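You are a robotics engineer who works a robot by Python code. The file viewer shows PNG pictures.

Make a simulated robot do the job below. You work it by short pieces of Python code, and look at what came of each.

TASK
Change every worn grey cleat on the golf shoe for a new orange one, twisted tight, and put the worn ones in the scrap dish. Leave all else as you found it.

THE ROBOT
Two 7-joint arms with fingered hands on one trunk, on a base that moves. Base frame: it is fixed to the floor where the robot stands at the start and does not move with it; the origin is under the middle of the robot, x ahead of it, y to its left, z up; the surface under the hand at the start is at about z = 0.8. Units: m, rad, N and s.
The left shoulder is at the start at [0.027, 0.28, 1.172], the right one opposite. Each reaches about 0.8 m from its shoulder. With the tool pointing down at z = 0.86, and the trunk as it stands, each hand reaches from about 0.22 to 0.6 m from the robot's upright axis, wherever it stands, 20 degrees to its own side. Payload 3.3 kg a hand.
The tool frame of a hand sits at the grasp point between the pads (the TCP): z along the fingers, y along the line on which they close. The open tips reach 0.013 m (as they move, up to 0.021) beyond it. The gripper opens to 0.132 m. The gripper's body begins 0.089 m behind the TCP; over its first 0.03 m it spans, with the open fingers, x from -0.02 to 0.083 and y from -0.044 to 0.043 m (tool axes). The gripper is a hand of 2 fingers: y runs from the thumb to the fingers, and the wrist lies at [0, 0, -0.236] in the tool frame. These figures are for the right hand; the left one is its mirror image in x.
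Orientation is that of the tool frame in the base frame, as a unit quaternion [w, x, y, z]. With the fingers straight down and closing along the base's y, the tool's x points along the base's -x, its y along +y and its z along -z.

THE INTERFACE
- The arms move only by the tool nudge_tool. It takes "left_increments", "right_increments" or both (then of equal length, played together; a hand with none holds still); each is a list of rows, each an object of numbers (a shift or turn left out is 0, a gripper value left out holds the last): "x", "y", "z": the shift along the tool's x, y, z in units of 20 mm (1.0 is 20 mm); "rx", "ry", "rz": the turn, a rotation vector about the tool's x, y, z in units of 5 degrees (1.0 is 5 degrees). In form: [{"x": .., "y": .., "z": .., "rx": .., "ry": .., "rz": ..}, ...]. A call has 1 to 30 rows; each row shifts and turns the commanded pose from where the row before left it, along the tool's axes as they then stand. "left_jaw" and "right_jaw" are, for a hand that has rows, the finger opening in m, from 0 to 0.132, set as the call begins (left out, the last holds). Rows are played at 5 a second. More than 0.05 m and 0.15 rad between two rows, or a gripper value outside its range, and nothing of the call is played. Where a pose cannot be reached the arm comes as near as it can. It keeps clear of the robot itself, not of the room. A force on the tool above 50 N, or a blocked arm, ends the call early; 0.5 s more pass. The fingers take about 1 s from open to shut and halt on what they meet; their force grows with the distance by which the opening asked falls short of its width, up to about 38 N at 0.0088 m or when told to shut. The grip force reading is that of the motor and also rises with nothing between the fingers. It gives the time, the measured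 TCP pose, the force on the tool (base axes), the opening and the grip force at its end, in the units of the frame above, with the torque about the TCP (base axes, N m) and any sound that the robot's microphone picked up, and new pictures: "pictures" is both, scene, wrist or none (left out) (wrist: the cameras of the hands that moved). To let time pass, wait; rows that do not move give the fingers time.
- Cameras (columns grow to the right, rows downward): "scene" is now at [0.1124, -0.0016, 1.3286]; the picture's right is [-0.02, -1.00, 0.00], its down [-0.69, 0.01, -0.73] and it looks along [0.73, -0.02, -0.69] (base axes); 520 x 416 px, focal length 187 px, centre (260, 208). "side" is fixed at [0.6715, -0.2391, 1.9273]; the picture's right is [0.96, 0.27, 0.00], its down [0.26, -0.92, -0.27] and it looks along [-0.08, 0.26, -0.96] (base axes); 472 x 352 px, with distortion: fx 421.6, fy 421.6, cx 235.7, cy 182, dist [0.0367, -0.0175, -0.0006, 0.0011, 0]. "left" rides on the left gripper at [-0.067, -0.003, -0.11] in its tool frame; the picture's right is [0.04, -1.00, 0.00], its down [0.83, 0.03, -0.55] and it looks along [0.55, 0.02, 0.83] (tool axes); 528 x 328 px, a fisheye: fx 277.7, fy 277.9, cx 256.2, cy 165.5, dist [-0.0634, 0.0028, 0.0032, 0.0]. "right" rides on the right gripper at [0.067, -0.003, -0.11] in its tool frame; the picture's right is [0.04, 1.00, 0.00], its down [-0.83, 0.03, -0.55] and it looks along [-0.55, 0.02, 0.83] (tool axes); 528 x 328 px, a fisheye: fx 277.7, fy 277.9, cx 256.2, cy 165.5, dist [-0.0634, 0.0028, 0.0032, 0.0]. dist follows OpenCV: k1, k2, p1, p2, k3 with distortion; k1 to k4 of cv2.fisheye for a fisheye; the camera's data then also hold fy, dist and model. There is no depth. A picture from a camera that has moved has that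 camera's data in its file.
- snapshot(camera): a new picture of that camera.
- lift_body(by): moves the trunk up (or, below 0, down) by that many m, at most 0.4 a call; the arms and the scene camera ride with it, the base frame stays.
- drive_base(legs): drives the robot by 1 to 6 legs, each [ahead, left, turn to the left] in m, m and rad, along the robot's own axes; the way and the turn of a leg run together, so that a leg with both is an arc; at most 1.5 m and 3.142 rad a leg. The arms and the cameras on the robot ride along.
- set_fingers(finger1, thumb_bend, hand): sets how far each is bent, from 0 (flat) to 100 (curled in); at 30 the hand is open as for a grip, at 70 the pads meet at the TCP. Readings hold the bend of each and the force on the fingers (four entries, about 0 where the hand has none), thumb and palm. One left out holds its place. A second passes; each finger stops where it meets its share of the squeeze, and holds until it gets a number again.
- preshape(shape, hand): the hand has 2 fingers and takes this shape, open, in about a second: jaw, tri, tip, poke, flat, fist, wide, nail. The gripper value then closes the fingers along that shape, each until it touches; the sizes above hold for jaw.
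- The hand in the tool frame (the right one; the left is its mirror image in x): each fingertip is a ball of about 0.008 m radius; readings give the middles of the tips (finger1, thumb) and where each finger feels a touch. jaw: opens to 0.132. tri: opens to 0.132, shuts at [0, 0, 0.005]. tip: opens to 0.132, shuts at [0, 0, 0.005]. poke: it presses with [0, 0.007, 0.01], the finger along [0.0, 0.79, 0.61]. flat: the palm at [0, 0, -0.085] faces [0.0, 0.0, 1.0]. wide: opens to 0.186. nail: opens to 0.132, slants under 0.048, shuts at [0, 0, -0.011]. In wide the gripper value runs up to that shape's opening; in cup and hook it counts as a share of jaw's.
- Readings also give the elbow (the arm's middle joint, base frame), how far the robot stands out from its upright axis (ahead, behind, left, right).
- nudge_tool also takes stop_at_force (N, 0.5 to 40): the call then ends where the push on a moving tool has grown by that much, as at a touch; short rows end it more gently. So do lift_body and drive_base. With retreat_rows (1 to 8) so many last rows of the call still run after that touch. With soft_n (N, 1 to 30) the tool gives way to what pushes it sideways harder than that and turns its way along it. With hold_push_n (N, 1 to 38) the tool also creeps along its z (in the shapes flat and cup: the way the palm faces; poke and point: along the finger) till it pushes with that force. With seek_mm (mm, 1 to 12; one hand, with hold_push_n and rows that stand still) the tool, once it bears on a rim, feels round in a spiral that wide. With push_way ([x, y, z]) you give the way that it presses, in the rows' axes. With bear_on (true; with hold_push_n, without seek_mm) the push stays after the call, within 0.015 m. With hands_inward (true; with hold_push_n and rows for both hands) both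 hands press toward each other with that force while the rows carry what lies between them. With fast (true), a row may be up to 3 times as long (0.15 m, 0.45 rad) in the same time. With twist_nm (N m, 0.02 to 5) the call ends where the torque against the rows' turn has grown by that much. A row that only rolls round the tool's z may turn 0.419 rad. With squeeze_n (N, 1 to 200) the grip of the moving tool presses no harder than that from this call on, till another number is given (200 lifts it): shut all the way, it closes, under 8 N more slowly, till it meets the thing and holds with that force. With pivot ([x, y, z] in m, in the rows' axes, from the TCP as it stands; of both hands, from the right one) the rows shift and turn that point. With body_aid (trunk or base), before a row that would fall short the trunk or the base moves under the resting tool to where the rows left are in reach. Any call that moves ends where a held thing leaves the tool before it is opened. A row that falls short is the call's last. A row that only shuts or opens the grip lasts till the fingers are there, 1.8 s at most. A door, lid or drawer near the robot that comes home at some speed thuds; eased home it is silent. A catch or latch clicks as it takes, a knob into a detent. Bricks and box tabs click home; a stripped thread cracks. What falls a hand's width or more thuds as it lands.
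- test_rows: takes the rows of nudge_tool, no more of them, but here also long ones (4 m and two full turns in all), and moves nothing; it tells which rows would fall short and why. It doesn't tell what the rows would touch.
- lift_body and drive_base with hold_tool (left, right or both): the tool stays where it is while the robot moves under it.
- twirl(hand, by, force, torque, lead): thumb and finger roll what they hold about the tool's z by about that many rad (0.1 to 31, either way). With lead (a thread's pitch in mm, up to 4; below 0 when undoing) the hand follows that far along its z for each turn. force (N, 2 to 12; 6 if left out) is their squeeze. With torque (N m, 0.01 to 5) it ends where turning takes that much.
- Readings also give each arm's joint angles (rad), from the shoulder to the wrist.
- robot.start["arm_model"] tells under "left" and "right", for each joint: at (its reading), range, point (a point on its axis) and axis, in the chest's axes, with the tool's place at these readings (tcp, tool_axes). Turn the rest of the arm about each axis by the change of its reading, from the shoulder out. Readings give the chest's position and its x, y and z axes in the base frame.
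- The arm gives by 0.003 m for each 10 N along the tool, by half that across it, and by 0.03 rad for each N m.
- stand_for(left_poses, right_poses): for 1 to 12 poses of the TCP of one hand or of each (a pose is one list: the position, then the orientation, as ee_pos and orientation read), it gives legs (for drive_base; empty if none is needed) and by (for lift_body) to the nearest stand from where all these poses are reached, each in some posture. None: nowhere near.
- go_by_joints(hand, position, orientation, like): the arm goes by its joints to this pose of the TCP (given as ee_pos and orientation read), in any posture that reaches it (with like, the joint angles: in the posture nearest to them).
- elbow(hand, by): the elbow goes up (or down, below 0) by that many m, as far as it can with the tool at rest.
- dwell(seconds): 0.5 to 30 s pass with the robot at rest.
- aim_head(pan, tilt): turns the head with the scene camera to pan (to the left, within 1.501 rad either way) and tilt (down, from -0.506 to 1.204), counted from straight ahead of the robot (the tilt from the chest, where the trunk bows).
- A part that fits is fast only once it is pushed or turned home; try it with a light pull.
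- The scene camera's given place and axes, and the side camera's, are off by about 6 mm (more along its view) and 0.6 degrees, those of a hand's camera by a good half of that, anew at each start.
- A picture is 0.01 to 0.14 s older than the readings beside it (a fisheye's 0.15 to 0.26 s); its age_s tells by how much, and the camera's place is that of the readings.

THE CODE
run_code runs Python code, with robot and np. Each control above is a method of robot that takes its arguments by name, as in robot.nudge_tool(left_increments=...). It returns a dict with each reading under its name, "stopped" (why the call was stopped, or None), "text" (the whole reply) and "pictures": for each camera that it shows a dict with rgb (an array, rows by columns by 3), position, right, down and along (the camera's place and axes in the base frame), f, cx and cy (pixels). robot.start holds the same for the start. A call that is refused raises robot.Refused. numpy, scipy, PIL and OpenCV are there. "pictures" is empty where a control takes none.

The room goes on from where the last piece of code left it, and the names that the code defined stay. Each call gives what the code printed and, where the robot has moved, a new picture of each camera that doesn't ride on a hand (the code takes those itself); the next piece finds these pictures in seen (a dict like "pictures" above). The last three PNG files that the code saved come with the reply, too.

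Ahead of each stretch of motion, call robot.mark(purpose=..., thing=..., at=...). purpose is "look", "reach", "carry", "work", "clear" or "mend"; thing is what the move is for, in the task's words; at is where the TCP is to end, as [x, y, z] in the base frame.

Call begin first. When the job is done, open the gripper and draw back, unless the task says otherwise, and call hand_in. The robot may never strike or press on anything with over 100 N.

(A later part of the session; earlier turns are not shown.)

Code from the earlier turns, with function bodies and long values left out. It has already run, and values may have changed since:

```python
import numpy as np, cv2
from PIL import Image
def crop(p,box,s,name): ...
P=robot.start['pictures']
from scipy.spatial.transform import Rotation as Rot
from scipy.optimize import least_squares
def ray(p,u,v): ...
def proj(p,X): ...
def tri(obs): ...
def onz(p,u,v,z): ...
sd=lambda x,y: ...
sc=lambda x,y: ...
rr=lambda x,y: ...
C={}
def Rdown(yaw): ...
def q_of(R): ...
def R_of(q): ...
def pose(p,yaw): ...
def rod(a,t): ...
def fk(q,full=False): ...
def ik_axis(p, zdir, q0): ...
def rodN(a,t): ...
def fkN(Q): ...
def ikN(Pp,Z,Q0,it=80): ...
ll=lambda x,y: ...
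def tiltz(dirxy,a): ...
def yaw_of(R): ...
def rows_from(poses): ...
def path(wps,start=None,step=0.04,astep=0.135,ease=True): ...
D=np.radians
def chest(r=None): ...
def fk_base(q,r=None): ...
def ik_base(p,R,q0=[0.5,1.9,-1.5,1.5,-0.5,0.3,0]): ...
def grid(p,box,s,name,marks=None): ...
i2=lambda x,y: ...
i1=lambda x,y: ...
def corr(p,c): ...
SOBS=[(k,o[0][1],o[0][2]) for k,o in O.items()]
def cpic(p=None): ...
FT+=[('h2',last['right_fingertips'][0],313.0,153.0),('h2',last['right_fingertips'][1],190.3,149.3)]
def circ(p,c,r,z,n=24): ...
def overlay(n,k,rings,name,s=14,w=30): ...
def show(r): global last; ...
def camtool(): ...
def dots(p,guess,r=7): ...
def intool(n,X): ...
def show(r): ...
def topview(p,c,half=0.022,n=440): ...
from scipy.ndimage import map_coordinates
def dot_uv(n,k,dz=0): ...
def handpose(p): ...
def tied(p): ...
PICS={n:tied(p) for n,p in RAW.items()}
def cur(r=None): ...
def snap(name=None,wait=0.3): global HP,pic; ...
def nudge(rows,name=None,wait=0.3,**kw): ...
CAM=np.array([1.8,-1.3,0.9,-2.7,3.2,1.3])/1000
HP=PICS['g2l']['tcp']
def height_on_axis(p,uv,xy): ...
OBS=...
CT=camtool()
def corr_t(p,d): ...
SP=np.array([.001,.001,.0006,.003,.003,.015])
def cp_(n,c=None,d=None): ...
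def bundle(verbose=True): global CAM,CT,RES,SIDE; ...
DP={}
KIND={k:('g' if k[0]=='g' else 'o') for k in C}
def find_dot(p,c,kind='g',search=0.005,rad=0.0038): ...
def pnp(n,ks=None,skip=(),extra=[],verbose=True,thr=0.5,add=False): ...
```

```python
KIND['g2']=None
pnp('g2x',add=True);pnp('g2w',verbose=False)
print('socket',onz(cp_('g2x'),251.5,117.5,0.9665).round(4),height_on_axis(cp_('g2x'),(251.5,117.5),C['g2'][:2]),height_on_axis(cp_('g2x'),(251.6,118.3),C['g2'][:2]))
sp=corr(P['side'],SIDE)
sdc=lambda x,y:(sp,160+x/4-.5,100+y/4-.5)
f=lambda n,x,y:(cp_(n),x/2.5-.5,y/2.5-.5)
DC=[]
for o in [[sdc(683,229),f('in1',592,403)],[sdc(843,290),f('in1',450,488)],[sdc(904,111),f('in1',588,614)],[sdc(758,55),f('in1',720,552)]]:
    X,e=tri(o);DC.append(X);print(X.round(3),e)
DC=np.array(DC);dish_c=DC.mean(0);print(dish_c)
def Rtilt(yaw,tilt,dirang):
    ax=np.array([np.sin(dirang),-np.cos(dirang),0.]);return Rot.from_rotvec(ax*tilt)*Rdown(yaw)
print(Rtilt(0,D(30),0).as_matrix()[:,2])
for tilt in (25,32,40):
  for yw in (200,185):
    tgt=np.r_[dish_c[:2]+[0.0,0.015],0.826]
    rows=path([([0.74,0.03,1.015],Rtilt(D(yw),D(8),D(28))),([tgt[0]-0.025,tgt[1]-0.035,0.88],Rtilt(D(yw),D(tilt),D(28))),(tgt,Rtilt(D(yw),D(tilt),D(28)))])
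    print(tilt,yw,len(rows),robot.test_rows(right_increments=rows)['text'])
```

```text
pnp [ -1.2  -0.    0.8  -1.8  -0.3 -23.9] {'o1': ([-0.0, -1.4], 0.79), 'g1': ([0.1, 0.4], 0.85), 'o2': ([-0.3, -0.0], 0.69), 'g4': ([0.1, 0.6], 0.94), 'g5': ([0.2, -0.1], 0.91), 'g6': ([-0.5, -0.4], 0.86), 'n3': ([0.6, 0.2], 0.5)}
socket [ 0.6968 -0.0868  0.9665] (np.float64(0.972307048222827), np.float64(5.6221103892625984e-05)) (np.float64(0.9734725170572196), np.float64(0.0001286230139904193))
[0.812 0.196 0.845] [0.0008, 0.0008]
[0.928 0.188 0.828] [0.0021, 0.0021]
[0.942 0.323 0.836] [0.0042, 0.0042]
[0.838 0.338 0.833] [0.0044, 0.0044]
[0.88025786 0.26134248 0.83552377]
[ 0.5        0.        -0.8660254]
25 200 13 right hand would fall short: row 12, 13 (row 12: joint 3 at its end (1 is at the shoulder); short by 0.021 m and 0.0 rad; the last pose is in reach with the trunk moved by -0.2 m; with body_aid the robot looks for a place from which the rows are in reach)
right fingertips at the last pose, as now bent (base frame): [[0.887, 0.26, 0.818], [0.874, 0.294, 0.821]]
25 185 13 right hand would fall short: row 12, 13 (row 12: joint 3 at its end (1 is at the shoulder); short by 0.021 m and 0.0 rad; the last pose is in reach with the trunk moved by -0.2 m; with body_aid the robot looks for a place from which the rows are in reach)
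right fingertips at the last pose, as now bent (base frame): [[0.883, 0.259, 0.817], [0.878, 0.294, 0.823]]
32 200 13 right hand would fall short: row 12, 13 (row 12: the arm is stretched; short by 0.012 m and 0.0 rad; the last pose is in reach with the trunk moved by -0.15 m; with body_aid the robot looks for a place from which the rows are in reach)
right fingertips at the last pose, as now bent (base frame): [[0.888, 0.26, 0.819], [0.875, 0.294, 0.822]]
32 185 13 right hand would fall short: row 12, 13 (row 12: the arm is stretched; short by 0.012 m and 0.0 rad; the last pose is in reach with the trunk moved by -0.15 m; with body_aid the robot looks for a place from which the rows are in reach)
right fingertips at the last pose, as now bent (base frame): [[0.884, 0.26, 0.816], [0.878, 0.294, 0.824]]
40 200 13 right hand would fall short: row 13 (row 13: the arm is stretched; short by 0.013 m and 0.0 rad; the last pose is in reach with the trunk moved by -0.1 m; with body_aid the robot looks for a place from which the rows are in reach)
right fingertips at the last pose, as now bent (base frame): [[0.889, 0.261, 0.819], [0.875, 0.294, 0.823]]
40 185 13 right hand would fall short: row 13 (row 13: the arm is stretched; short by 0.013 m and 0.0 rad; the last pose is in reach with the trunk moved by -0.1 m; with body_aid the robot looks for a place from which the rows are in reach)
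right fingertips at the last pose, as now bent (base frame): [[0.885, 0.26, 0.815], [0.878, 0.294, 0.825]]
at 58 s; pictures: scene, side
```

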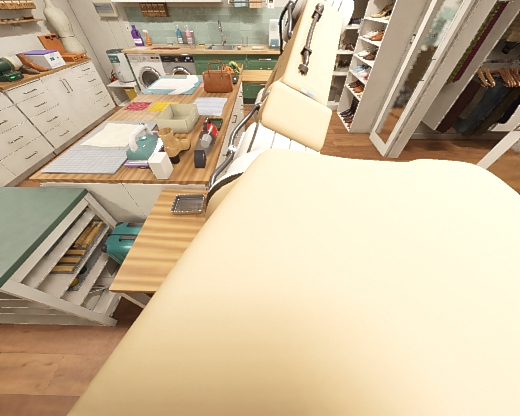

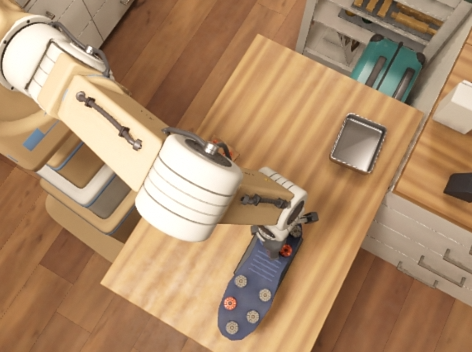

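```python
def dish_rows(tgt,yw=195,tilt=38,pre=None):
    tgt=np.array(tgt);Rt=Rtilt(D(yw),D(tilt),D(28))
    w=(pre or [])+[([0.745,0.035,1.015],Rtilt(D(yw),D(10),D(28))),([tgt[0]-0.025,tgt[1]-0.03,0.885],Rt),(tgt,Rt)]
    return path(w)
for tgt in ([0.875,0.25,0.831],[0.868,0.245,0.831],[0.86,0.24,0.831]):
    rows=dish_rows(tgt);t=robot.test_rows(right_increments=rows)['text'];print(tgt,t[:150])
    if 'every row' in t: break
if 'every row' in t:
    robot.mark(purpose='carry',thing='worn grey cleat to the scrap dish',at=tgt)
    nudge(rows,name='d1')
    crop(pic,(0,0,528,328),2.5,'b.png')
```

```text
[0.875, 0.25, 0.831] every row is in reach
right fingertips at the last pose, as now bent (base frame): [[0.882, 0.234, 0.823], [0.87, 0.268, 0.828]]
t=60.9 stop=None p=[0.8755, 0.2516, 0.8262] yaw=-168.2 zax=[0.544 0.289] F=[0.5, 0.0, 0.2] M=[-0.01, -0.03, -0.01] open=0.0223 grip=19.6 ff=[17.7, 0.0, 0.1, 0.1, 17.6, 0.0] q=[0.644, 0.749, -1.08, 0.367, -0.243, -0.133, -2.786]
   tips [[0.0005, 0.019, 0.0046], [-0.0002, -0.0174, 0.0037]] touch [[0.0003, 0.0137, 0.0051], [0.0006, -0.0108, 0.0033]] meanF None
   hand [0.8755 0.2518 0.8265] yaw -168.2 [0.545 0.287]
at 61 s; pictures: scene, side, b.png
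```

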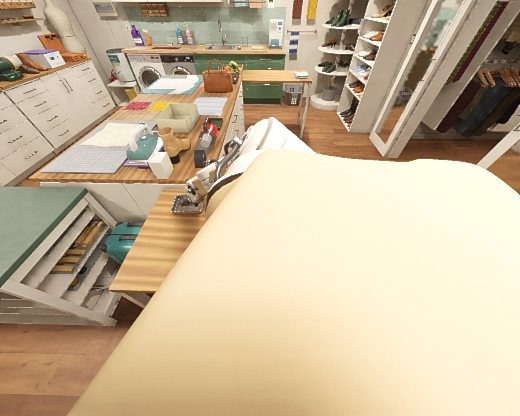

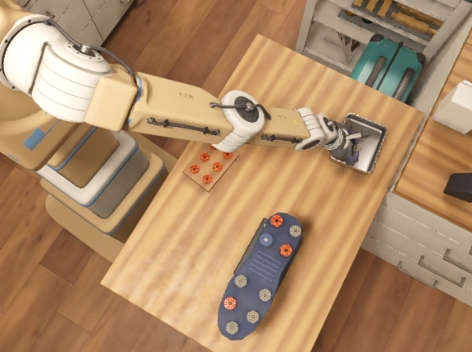

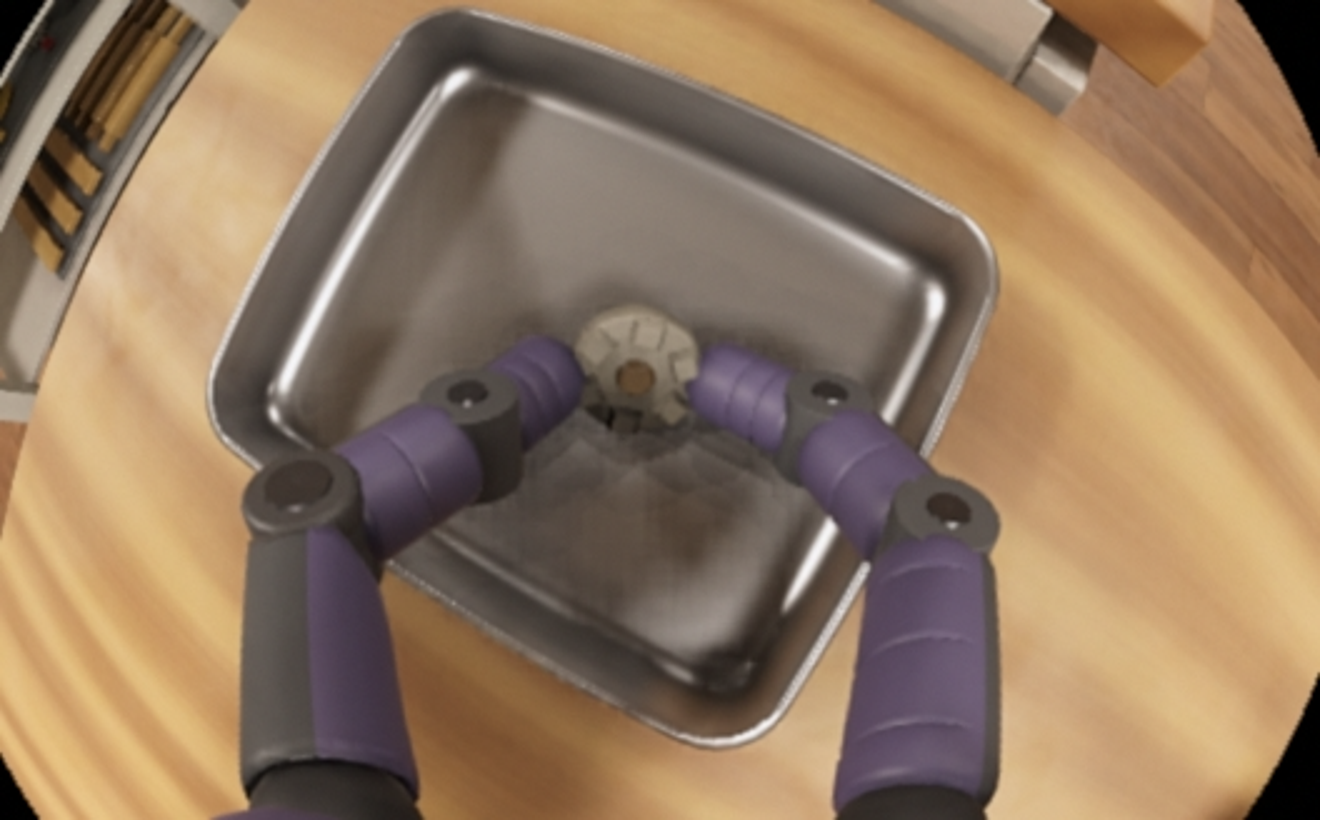

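```python
def board_rows(k,zh=0.862,yw=203):
    p,R=cur();c=C[k]
    return path([(p+[-0.022,-0.014,0.055],R),([0.70,0.19,0.90],Rtilt(D(yw),D(15),D(28))),([c[0]+0.01,c[1]+0.003,zh+0.02],Rdown(D(yw))),([c[0],c[1],zh],Rdown(D(yw)))])
rows=board_rows('n6');t=robot.test_rows(right_increments=rows)['text'];print(len(rows),t)
if 'every row' in t:
    robot.mark(purpose='clear',thing='worn grey cleat in the scrap dish',at=[0.853,0.238,0.88])
    nudge([{},{}],name='d1b',right_jaw=0.04);crop(pic,(130,50,400,280),4,'a.png')
    robot.mark(purpose='reach',thing='new orange cleat',at=[float(C['n6'][0]),float(C['n6'][1]),0.828])
    nudge(rows+[{}],name='b1')
    crop(pic,(0,0,528,328),2.5,'b.png')
```

```text
12 every row is in reach
right fingertips at the last pose, as now bent (base frame): [[0.546, 0.116, 0.86], [0.532, 0.149, 0.861]]
t=62.3 stop=None p=[0.8757, 0.2516, 0.8263] yaw=-168.1 zax=[0.543 0.29 ] F=[-0.4, -0.4, 0.4] M=[0.05, 0.02, 0.0] open=0.0401 grip=0.1 ff=[0.0, 0.1, 0.0, 0.0, 0.0, 0.1] q=[0.644, 0.749, -1.08, 0.368, -0.241, -0.134, -2.786]
   tips [[0.0001, 0.0274, 0.0053], [-0.0002, -0.0278, 0.0044]] touch None meanF [-0.03, 0.1, -0.12]
   hand [0.8757 0.2518 0.8266] yaw -168.1 [0.546 0.287]
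t=65.0 stop=None p=[0.5383, 0.1323, 0.8654] yaw=-156.9 zax=[ 0.001 -0.004] F=[-0.7, -0.1, 0.8] M=[-0.02, -0.01, -0.04] open=0.0403 grip=0.0 ff=[0.0, 0.1, 0.0, 0.0, 0.0, 0.1] q=[0.442, 1.203, -1.115, 1.939, -1.072, -0.539, -1.805]
   tips [[0.0001, 0.0274, 0.0053], [-0.0002, -0.0278, 0.0044]] touch None meanF None
   hand [0.5392 0.1313 0.8651] yaw -157.0 [ 0.004 -0.008]
at 65 s; pictures: scene, side, a.png, b.png
```

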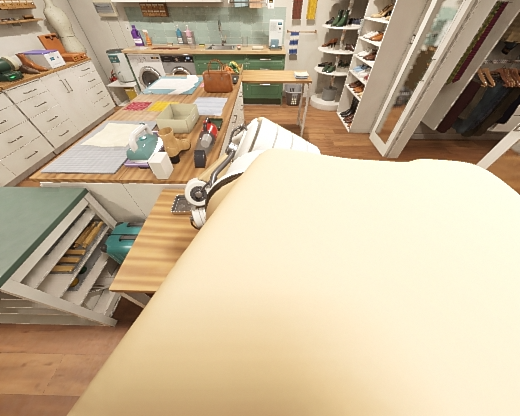

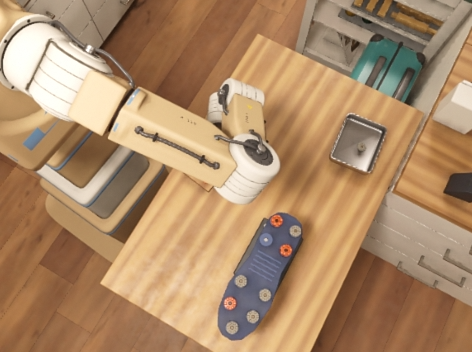

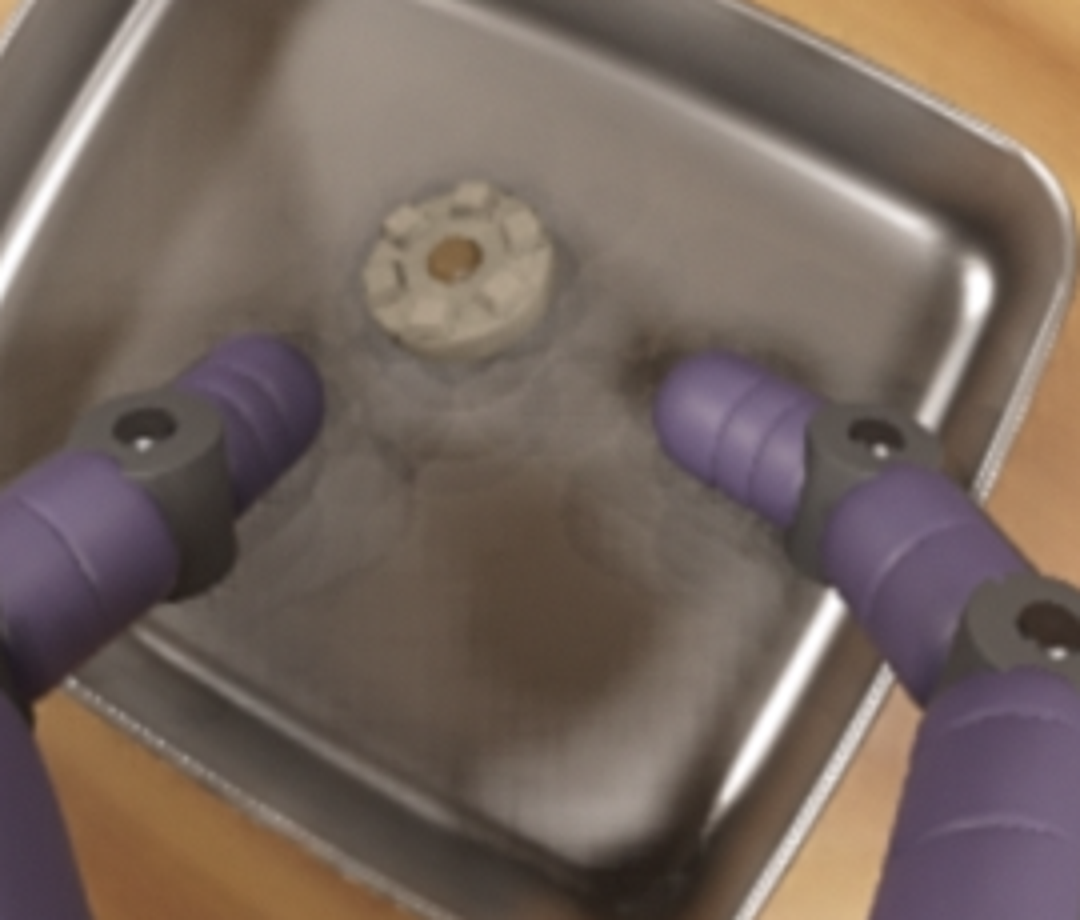

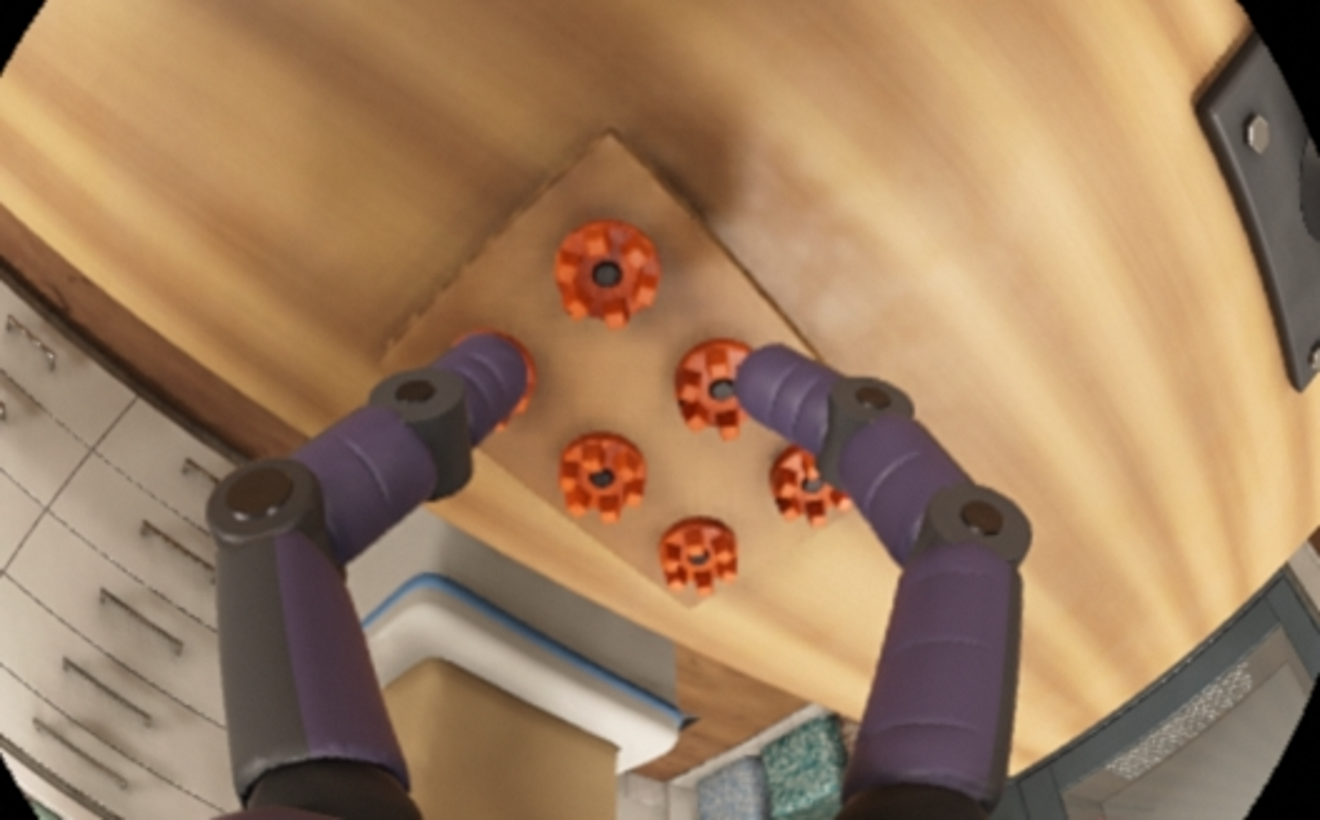

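```python
p=cp_('b1')
for k,xy in dict(n6=(606,273),n5=(723,389),n2=(601,477),n1=(698,556),n4=(811,484)).items():
    g=onz(p,xy[0]/2.5-.5,xy[1]/2.5-.5,0.819);uv,s=find_dot(p,g,'o',search=0.002);print(k,g.round(4),uv.round(1),np.array(xy)/2.5-.5,round(s,2))
    OBS.append((k,'b1',float(uv[0]),float(uv[1])))
for k,xy in dict(n4=(1119,89),n1=(1175,65),n5=(1140,170),n2=(1194,145),n6=(1154,245),n3=(1205,217),o1=(762,508),g1=(606,594),g4=(130,188),g5=(33,60)).items():
    pass
bundle()
print(intool('b1',C['n6']).round(4))
rings=[(0.013,-0.001),(0.013,-0.005),(0.0125,0.005),(0.0125,0.007)]
Image.fromarray(np.hstack([overlay('b1','n6',rings,None,11),overlay('b1','n1',rings,None,11)])).save('a.png')
Image.fromarray(np.hstack([overlay('g2a','o2',rings,None,11),overlay('g2i','o2',rings,None,11)])).save('b.png')
```

```text
n6 [0.5408 0.139  0.819 ] [242.4 109.2] [241.9 108.7] 0.72
n5 [0.5235 0.0979 0.819 ] [288.9 155.8] [288.7 155.1] 0.43
n2 [0.4827 0.1154 0.819 ] [240.9 191.3] [239.9 190.3] 0.59
n1 [0.4652 0.0746 0.819 ] [280.5 221.3] [278.7 221.9] 0.41
n4 [0.5055 0.0576 0.819 ] [323.7 195.5] [323.9 193.1] 0.34
cam [  2.8  -2.4   0.3 -12.7  -3.    4.7] side [ 0.3 -0.6  0.7 -0.   0.2 -0.6] rms 2.07 ft [-1.  -1.2 -0.   0.1 -0.1 -0.  -0.4 -1.1]
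b1 [-1.7  3.  -1.6 -0.1 -0.3 -0.3] 1.6
g2a [-1.8  0.7 -0.8 -0.  -0.3 -0.6] 0.9
g2c [ 0.5  0.6  0.4 -0.1  0.1 -0.2] 0.3
g2d [-0.   0.6  0.1 -0.   0.  -0.2] 0.2
g2e [-0.1  0.8  0.8  0.   0.  -0.3] 0.3
g2f [ 0.5 -0.7 -0.9 -0.5  0.1  1.2] 1.9
g2g [ 0.4 -0.5 -0.   0.1 -0.  -0.1] 0.5
g2i [ 2.  -1.8 -0.2 -0.3 -0.1  1. ] 1.1
g2k [-2.9 -2.7  1.6  0.  -1.8  3.4] 6.1
g2r [-0.4  0.1 -0.3 -0.8  1.2  4.9] 4.4
g2x [ 0.  -0.3  0.4  0.2 -0.1 -3. ] 3.9
in1 [-1.3  0.6  0.5 -0.2 -0.2 -0.2] 0.4
in2 [ 1.4 -0.4 -1.   0.8  1.6 -3.8] 1.8
s0 [ 3.1  2.6  1.   0.8  0.9 -2.6] 0.8
{'g1': [0.7579, -0.0497, 0.9764], 'g2': [0.6992, -0.0857, 0.9753], 'g3': [0.6689, -0.191, 0.9762], 'g4': [0.7269, -0.205, 0.9762], 'g5': [0.7133, -0.2553, 0.9765], 'g6': [0.6759, -0.2883, 0.9772], 'n1': [0.465, 0.0694, 0.8206], 'n2': [0.4816, 0.1109, 0.8212], 'n3': [0.4986, 0.1521, 0.8221], 'n4': [0.505, 0.0528, 0.8208], 'n5': [0.523, 0.0939, 0.8211], 'n6': [0.5408, 0.1353, 0.8219], 'o1': [0.7111, -0.0381, 0.9775], 'o2': [0.7478, -0.0974, 0.9766], 'o3': [0.659, -0.2419, 0.9778]}
[ 0.0047 -0.0064  0.0447]
at 65 s; pictures: a.png, b.png
```

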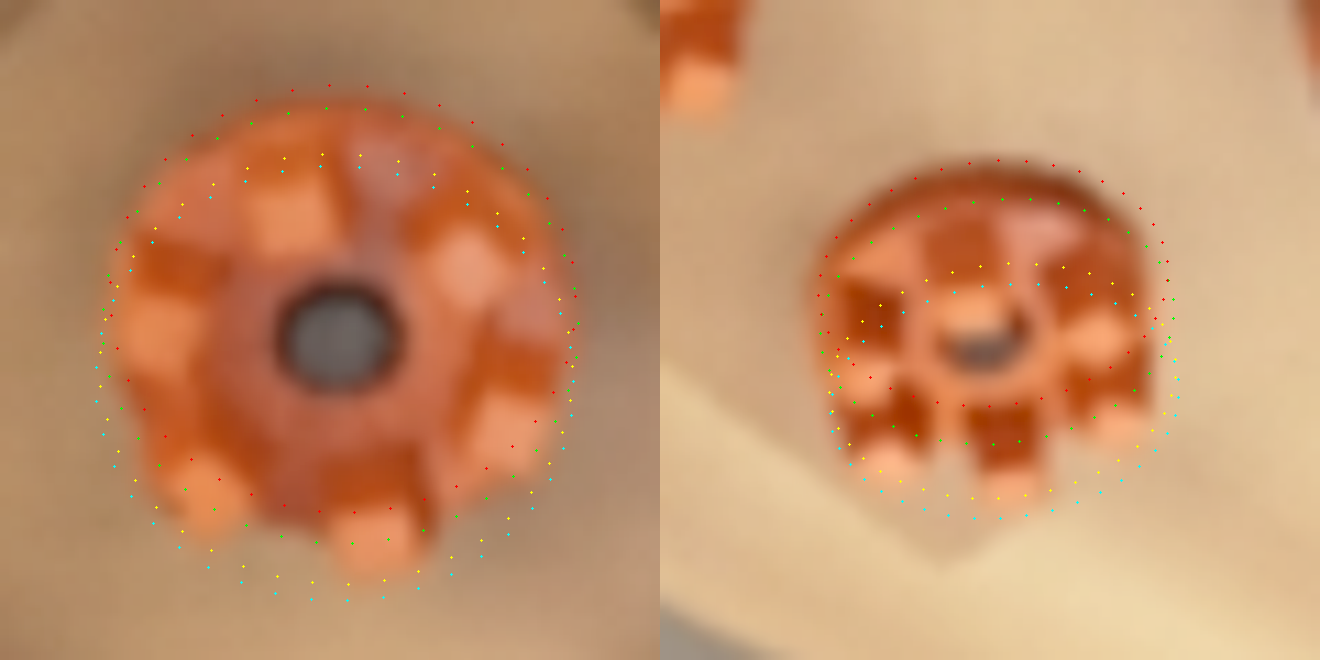

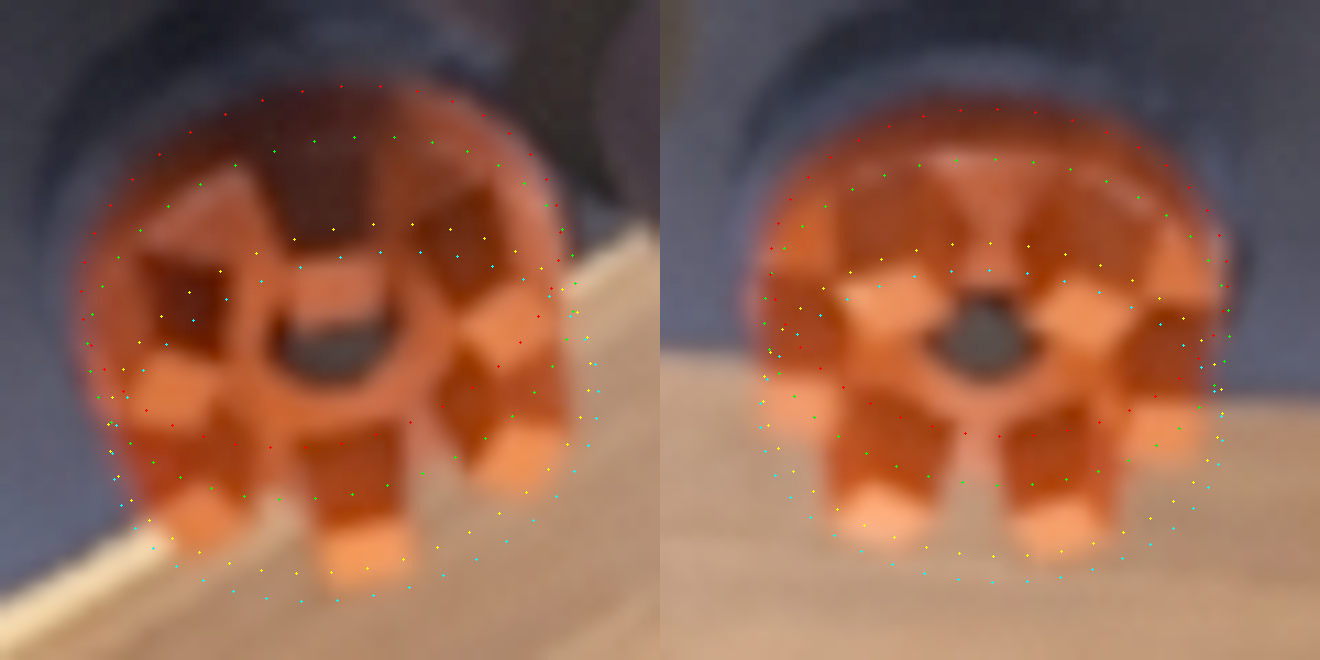

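```python
OBS=[o for o in OBS if not(o[1]=='b1' and o[0] in('n1','n4')) and not (o[1]=='g2r' and o[0]=='g5')]
OBS+=[('n1','b1',278.7,221.6),('n4','b1',323.9,193.1)]
LAG={'g2k','g2r','g2x','in2','in1','g2f','g2i','g2t'}
def bundle(verbose=True):
    global CAM,SIDE,RES,CT
    keys=sorted({o[0] for o in OBS});pn=sorted({o[1] for o in OBS})
    def unpack(x): return x[:6],x[6:12],{k:x[12+3*i:15+3*i] for i,k in enumerate(keys)},{k:x[12+3*len(keys)+6*i:18+3*len(keys)+6*i] for i,k in enumerate(pn)}
    def res(x):
        global RES
        c,s,X,dp=unpack(x);r=[c[:3]/0.003,c[3:]/0.006,s[:3]/0.008,s[3:]/0.012];RES={}
        sp=corr(P['side'],s)
        for n in pn:
            r.append(dp[n]/(SP*([3,3,3,1,1,1] if n=='s0' else [2,2,2,2,2,2] if n in LAG else [1,1,1,1,1,.5])))
            oo=[o for o in OBS if o[1]==n]
            e=(proj(cp_(n,c,dp[n]),np.array([X[o[0]] for o in oo]))-np.array([o[2:4] for o in oo]));RES[n]=e
            e=e/0.5;r.append((e/(1+(e/3)**2)**0.25).ravel())
        oo=[o for o in SOBS if o[0] in X]
        r.append(((proj(sp,np.array([X[o[0]] for o in oo]))-np.array([o[1:3] for o in oo]))/0.4).ravel())
        for n,f,u,v in FT:
            p,R=PICS[n]['tcp'];r.append((proj(corr(PICS[n],c),p+R.apply(f))[0]-[u,v])/1.2)
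        return np.concatenate(r)
    x0=np.r_[CAM,SIDE,np.concatenate([C[k] for k in keys]),np.concatenate([DP.get(n,np.zeros(6)) for n in pn])]
    s=least_squares(res,x0,method='lm')
    CAM,SIDE,X,dp=unpack(s.x);C.update(X);DP.update(dp);res(s.x);CT=camtool()
    if verbose:
        print('cam',(CAM*1000).round(1),'side',(SIDE*1000).round(1),'rms',np.sqrt(np.mean(s.fun**2)).round(2),'ft',s.fun[-2*len(FT):].round(1))
        for n in pn: print(n,(DP[n]*1000).round(1),np.abs(RES[n]).max().round(1))
        print({k:C[k].round(4).tolist() for k in keys})
bundle();print(intool('b1',C['n6']).round(4),intool('g2h',C['g2']).round(4))
```

```text
cam [ 1.8 -1.8  0.9 -6.2  3.  -1.3] side [-1.2 -1.6  3.1 -0.3  1.9  0.2] rms 0.41 ft [-0.5 -0.4  0.   0.2  0.4  0.8 -0.3 -1. ]
b1 [ 0.3 -0.4 -0.2  0.3 -0.7 -1.9] 0.4
g2a [-1.8  0.3 -0.9 -0.1 -1.8 -0.3] 0.3
g2c [ 0.6  0.3  0.1 -0.6  0.9 -0.7] 0.2
g2d [ 0.   0.3 -0.1 -0.1  0.2 -0.7] 0.1
g2e [ 0.   0.5  0.5  0.3  0.2 -1.3] 0.3
g2f [ 0.2 -0.5 -0.3 -0.3  0.8 13.3] 0.6
g2g [ 0.3 -0.6  0.1  0.6 -0.3 -7.3] 0.4
g2i [ 1.4 -0.5  0.   1.8 -1.5 19.5] 0.3
g2k [ 0.1 -0.  -0.   4.1 -0.7 50.5] 0.4
g2r [-0.7 -0.2  0.3 -1.7  1.1 24.5] 0.5
g2x [-1.  -0.1  1.4 -1.8 -1.7 -7. ] 0.3
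in1 [-0.7  1.5  0.5 -2.7 -1.5  5.3] 0.1
in2 [ 0.6  0.1  0.3  0.1 -1.6  1.3] 0.5
s0 [ 1.6  0.8 -0.4 -0.4  0.9 -3.5] 0.5
{'g1': [0.7572, -0.0496, 0.9759], 'g2': [0.6985, -0.0856, 0.9756], 'g3': [0.6686, -0.1898, 0.9758], 'g4': [0.7269, -0.2037, 0.9758], 'g5': [0.7129, -0.2542, 0.9757], 'g6': [0.6762, -0.2875, 0.9759], 'n1': [0.464, 0.073, 0.8161], 'n2': [0.4813, 0.1141, 0.8171], 'n3': [0.4979, 0.1565, 0.8163], 'n4': [0.5055, 0.0559, 0.816], 'n5': [0.5231, 0.0971, 0.8169], 'n6': [0.5401, 0.1389, 0.8168], 'o1': [0.7106, -0.0384, 0.9764], 'o2': [0.7471, -0.0974, 0.9758], 'o3': [0.6585, -0.2408, 0.9782]}
[ 0.0035 -0.0068  0.0485] [ 0.0004 -0.0004  0.0057]
at 65 s; pictures: none, as the robot has not moved
```

```python
def tool_move(d,n,last_frac=0.12):
    w=np.ones(n);w[-1]=0.45 if n>1 else 1;w/=w.sum()
    return [dict(x=float(d[0]*a/0.02),y=float(d[1]*a/0.02),z=float(d[2]*a/0.02)) for a in w]
def rel_rows(n,X,depth,yaw=None,step=0.012):
    """rows that bring the TCP to 'depth' above X, upright, judged from picture n"""
    t,R=cp_(n)['tcp'];y=yaw_of(R) if yaw is None else yaw
    return path([(np.array(X)+[0,0,depth],Rdown(y))],start=(t,R),step=step)
nudge(rel_rows('b1',C['n6'],0.0100)+[{}],name='b2',right_jaw=0.036)
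uv,s=find_dot(cp_('b2'),C['n6'],'o');dz=HP[0][2]-C['n6'][2];print(uv,s,onz(CT,*uv,dz).round(4))
pnp('b2');print(intool('b2',C['n6']).round(4))
grid(pic,(170,90,340,220),6,'a.png',proj(CT,[[0,0,dz]]+last['right_fingertips']))
```

```text
t=66.3 stop=None p=[0.5389, 0.1416, 0.829] yaw=-157.0 zax=[0.001 0.006] F=[0.9, 0.0, 2.0] M=[-0.04, -0.03, -0.04] open=0.0368 grip=0.1 ff=[2.2, 0.0, 0.0, 0.0, 0.7, 0.1] q=[0.408, 1.117, -1.14, 1.782, -0.96, -0.546, -1.932]
   tips [[0.0013, 0.0257, 0.005], [-0.0008, -0.0268, 0.0052]] touch [[-0.0011, 0.0265, 0.0137], [-0.0011, -0.0299, 0.0133]] meanF None
   hand [0.5408 0.1413 0.8286] yaw -157.0 [-0.     0.002]
[254.09061214 147.01899985] 0.8176833987236023 [-0.0016  0.0008  0.0118]
pnp [0.8 1.  0.2 0.7 1.4 5.7] {'n2': ([-0.1, -1.7], 0.55), 'n3': ([-1.2, 0.1], 0.58), 'n5': ([0.2, -0.5], 0.59), 'n6': ([0.5, 1.7], 0.82)}
[-0.0024  0.0009  0.0116]
at 66 s; pictures: scene, side, a.png
```

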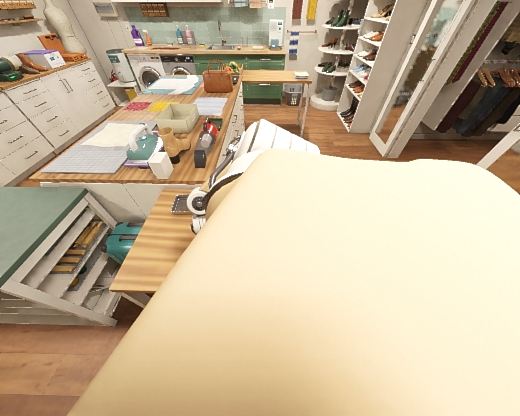

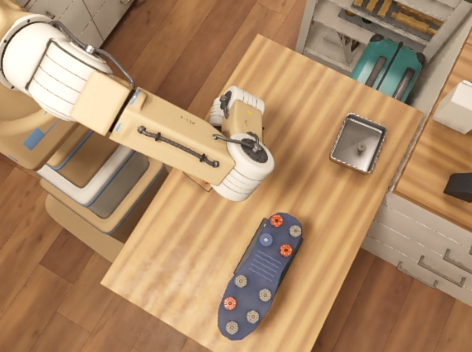

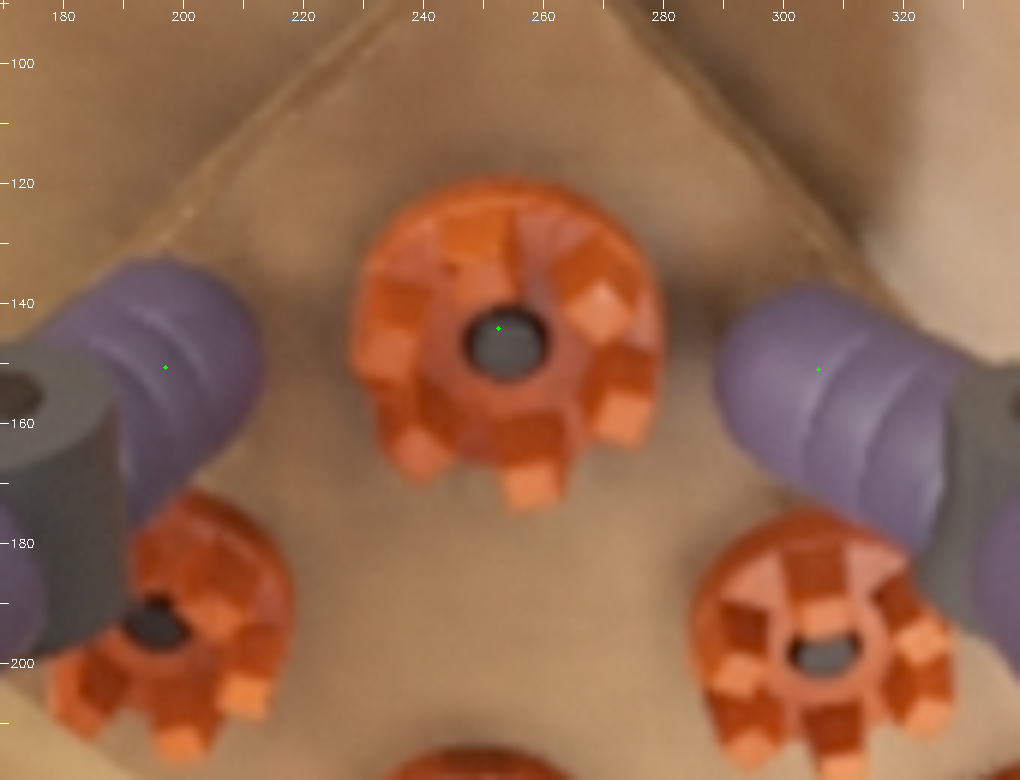

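```python
nudge([dict(y=0.035)]+[{}]*4,name='b3',right_jaw=0.0,squeeze_n=22)
grid(pic,(170,90,340,220),6,'a.png',proj(CT,[[0,0,0.009]]+last['right_fingertips']))
if last['right_grip_force']>10 and last['right_opening']<0.027:
    robot.mark(purpose='carry',thing='new orange cleat to the empty socket',at=[0.6985,-0.0856,0.995])
    nudge([dict(z=-0.25),dict(z=-0.4),dict(z=-0.6)],name='b4')
    grid(pic,(170,90,340,220),6,'b.png',proj(CT,[[0,0,0.009]]+last['right_fingertips']))
```

```text
t=67.8 stop=None p=[0.5392, 0.1412, 0.8285] yaw=-157.0 zax=[-0.004  0.009] F=[-0.1, 0.9, 3.8] M=[0.03, -0.02, 0.01] open=0.0206 grip=21.6 ff=[21.2, 0.0, 0.0, 0.1, 21.9, 0.0] q=[0.401, 1.124, -1.138, 1.784, -0.944, -0.538, -1.943]
   tips [[0.0007, 0.0185, 0.0043], [0.0, -0.016, 0.0049]] touch [[0.0, 0.0139, 0.0046], [0.0006, -0.0111, 0.0047]] meanF [-0.65, 1.03, 4.84]
   hand [0.5404 0.1418 0.8271] yaw -157.0 [-0.003  0.006]
t=68.8 stop=None p=[0.5409, 0.1388, 0.8511] yaw=-156.9 zax=[-0.002  0.01 ] F=[0.4, 0.1, 0.1] M=[0.02, -0.04, 0.01] open=0.0205 grip=22.4 ff=[20.4, 0.0, 0.1, 0.0, 20.5, 0.0] q=[0.426, 1.175, -1.119, 1.881, -1.019, -0.536, -1.862]
   tips [[0.0007, 0.0185, 0.0043], [0.0, -0.016, 0.0049]] touch [[0.0002, 0.0142, 0.005], [-0.0006, -0.0105, 0.0049]] meanF None
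   hand [0.5402 0.1386 0.8525] yaw -157.0 [-0.004  0.005]
at 69 s; pictures: scene, side, a.png, b.png
```

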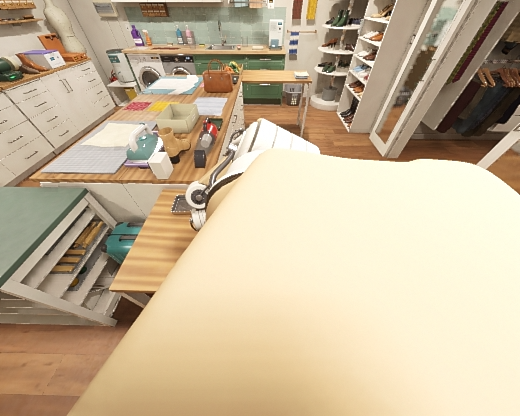

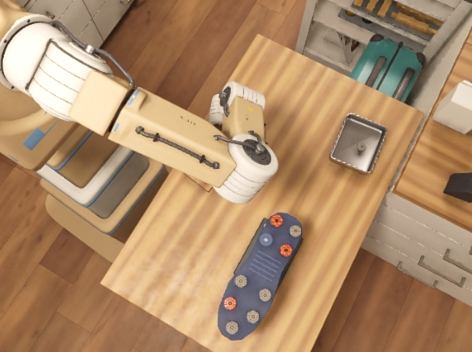

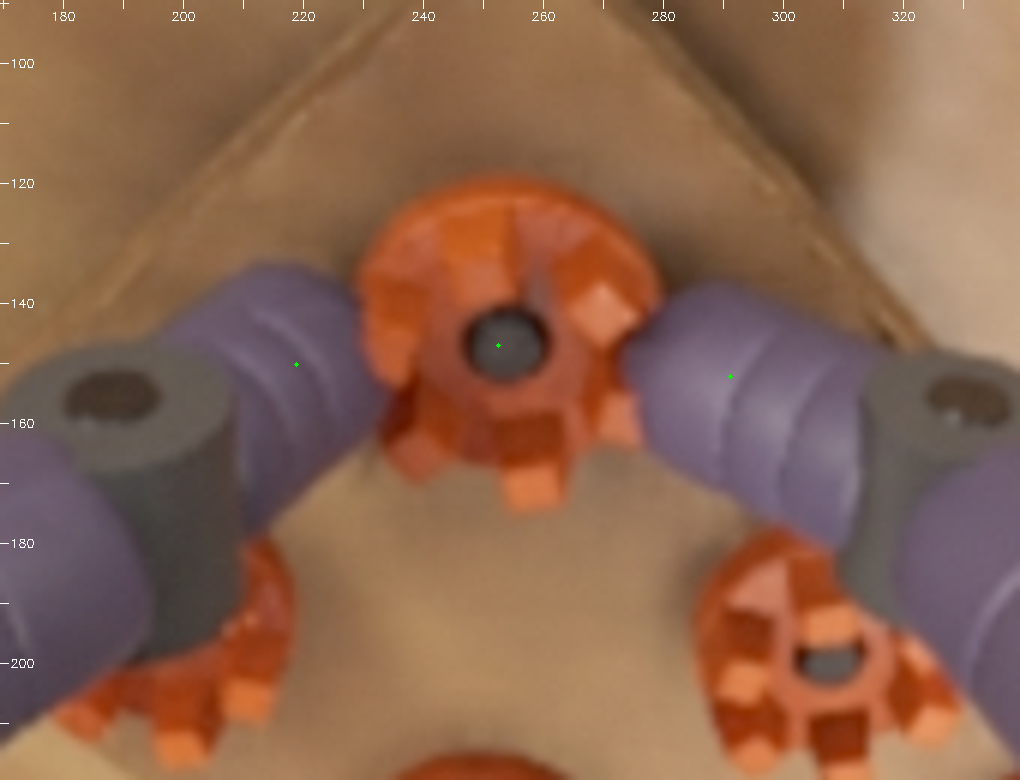

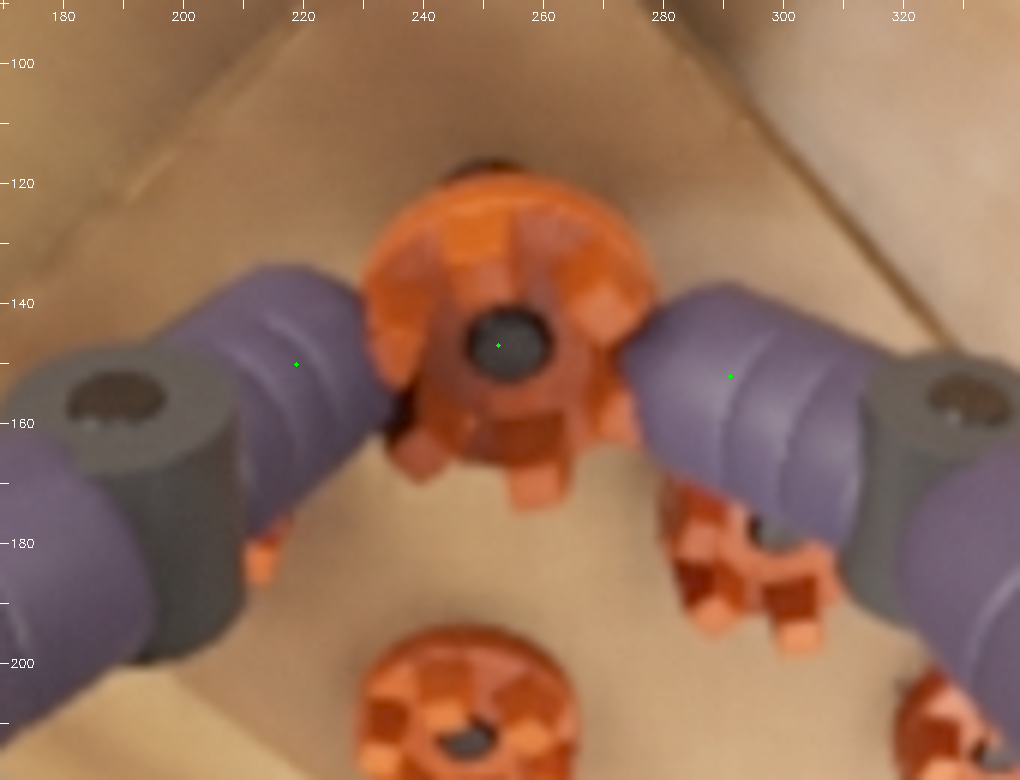

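```python
KIND['n6']=None
def shoe_rows(k,yw,zh=1.022):
    p,R=cur();c=C[k];y0=np.degrees(yaw_of(R))%360
    w=[([p[0]+0.035,p[1]-0.02,0.95],Rdown(D(y0+(yw-y0)*0.3))),([0.645,0.01,1.025],Rdown(D(y0+(yw-y0)*0.6)))]
    return path(w+[([c[0],c[1],zh],Rdown(D(yw)))])
rows=shoe_rows('g2',222);t=robot.test_rows(right_increments=rows)['text'];print(len(rows),t)
if 'every row' in t:
    nudge(rows+[{}],name='s1')
    pnp('s1',add=True)
    print('socket in tool',intool('s1',np.r_[C['g2'][:2],0.9715]).round(4))
    crop(pic,(0,0,528,328),2.5,'b.png')
    grid(pic,(170,70,340,200),6,'a.png',np.vstack([circ(cp_('s1'),C['g2'],0.015,0.9715),circ(cp_('s1'),C['g2'],0.0045,0.9715,8)]))
```

```text
11 every row is in reach
right fingertips at the last pose, as now bent (base frame): [[0.71, -0.098, 1.017], [0.687, -0.073, 1.017]]
t=71.5 stop=None p=[0.6968, -0.0869, 1.0206] yaw=-137.9 zax=[-0.003  0.003] F=[0.1, 0.5, 0.0] M=[0.01, -0.01, 0.03] open=0.0204 grip=21.7 ff=[19.7, 0.1, 0.1, 0.0, 19.6, 0.0] q=[0.562, 2.136, -1.536, 1.902, -0.599, 0.208, -2.758]
   tips [[0.0007, 0.0185, 0.0043], [0.0, -0.016, 0.0049]] touch [[0.0, 0.0128, 0.0054], [0.0004, -0.0108, 0.0048]] meanF None
   hand [ 0.6988 -0.086   1.0196] yaw -137.9 [-0.003  0.003]
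pnp [-1.   0.7 -0.8 -0.5 -0.4 -2.1] {'o1': ([-0.3, 0.2], 0.74), 'o2': ([0.8, -0.2], 0.84), 'g3': ([-0.1, 0.2], 0.9)}
socket in tool [ 0.0012 -0.001   0.049 ]
at 72 s; pictures: scene, side, b.png, a.png
```

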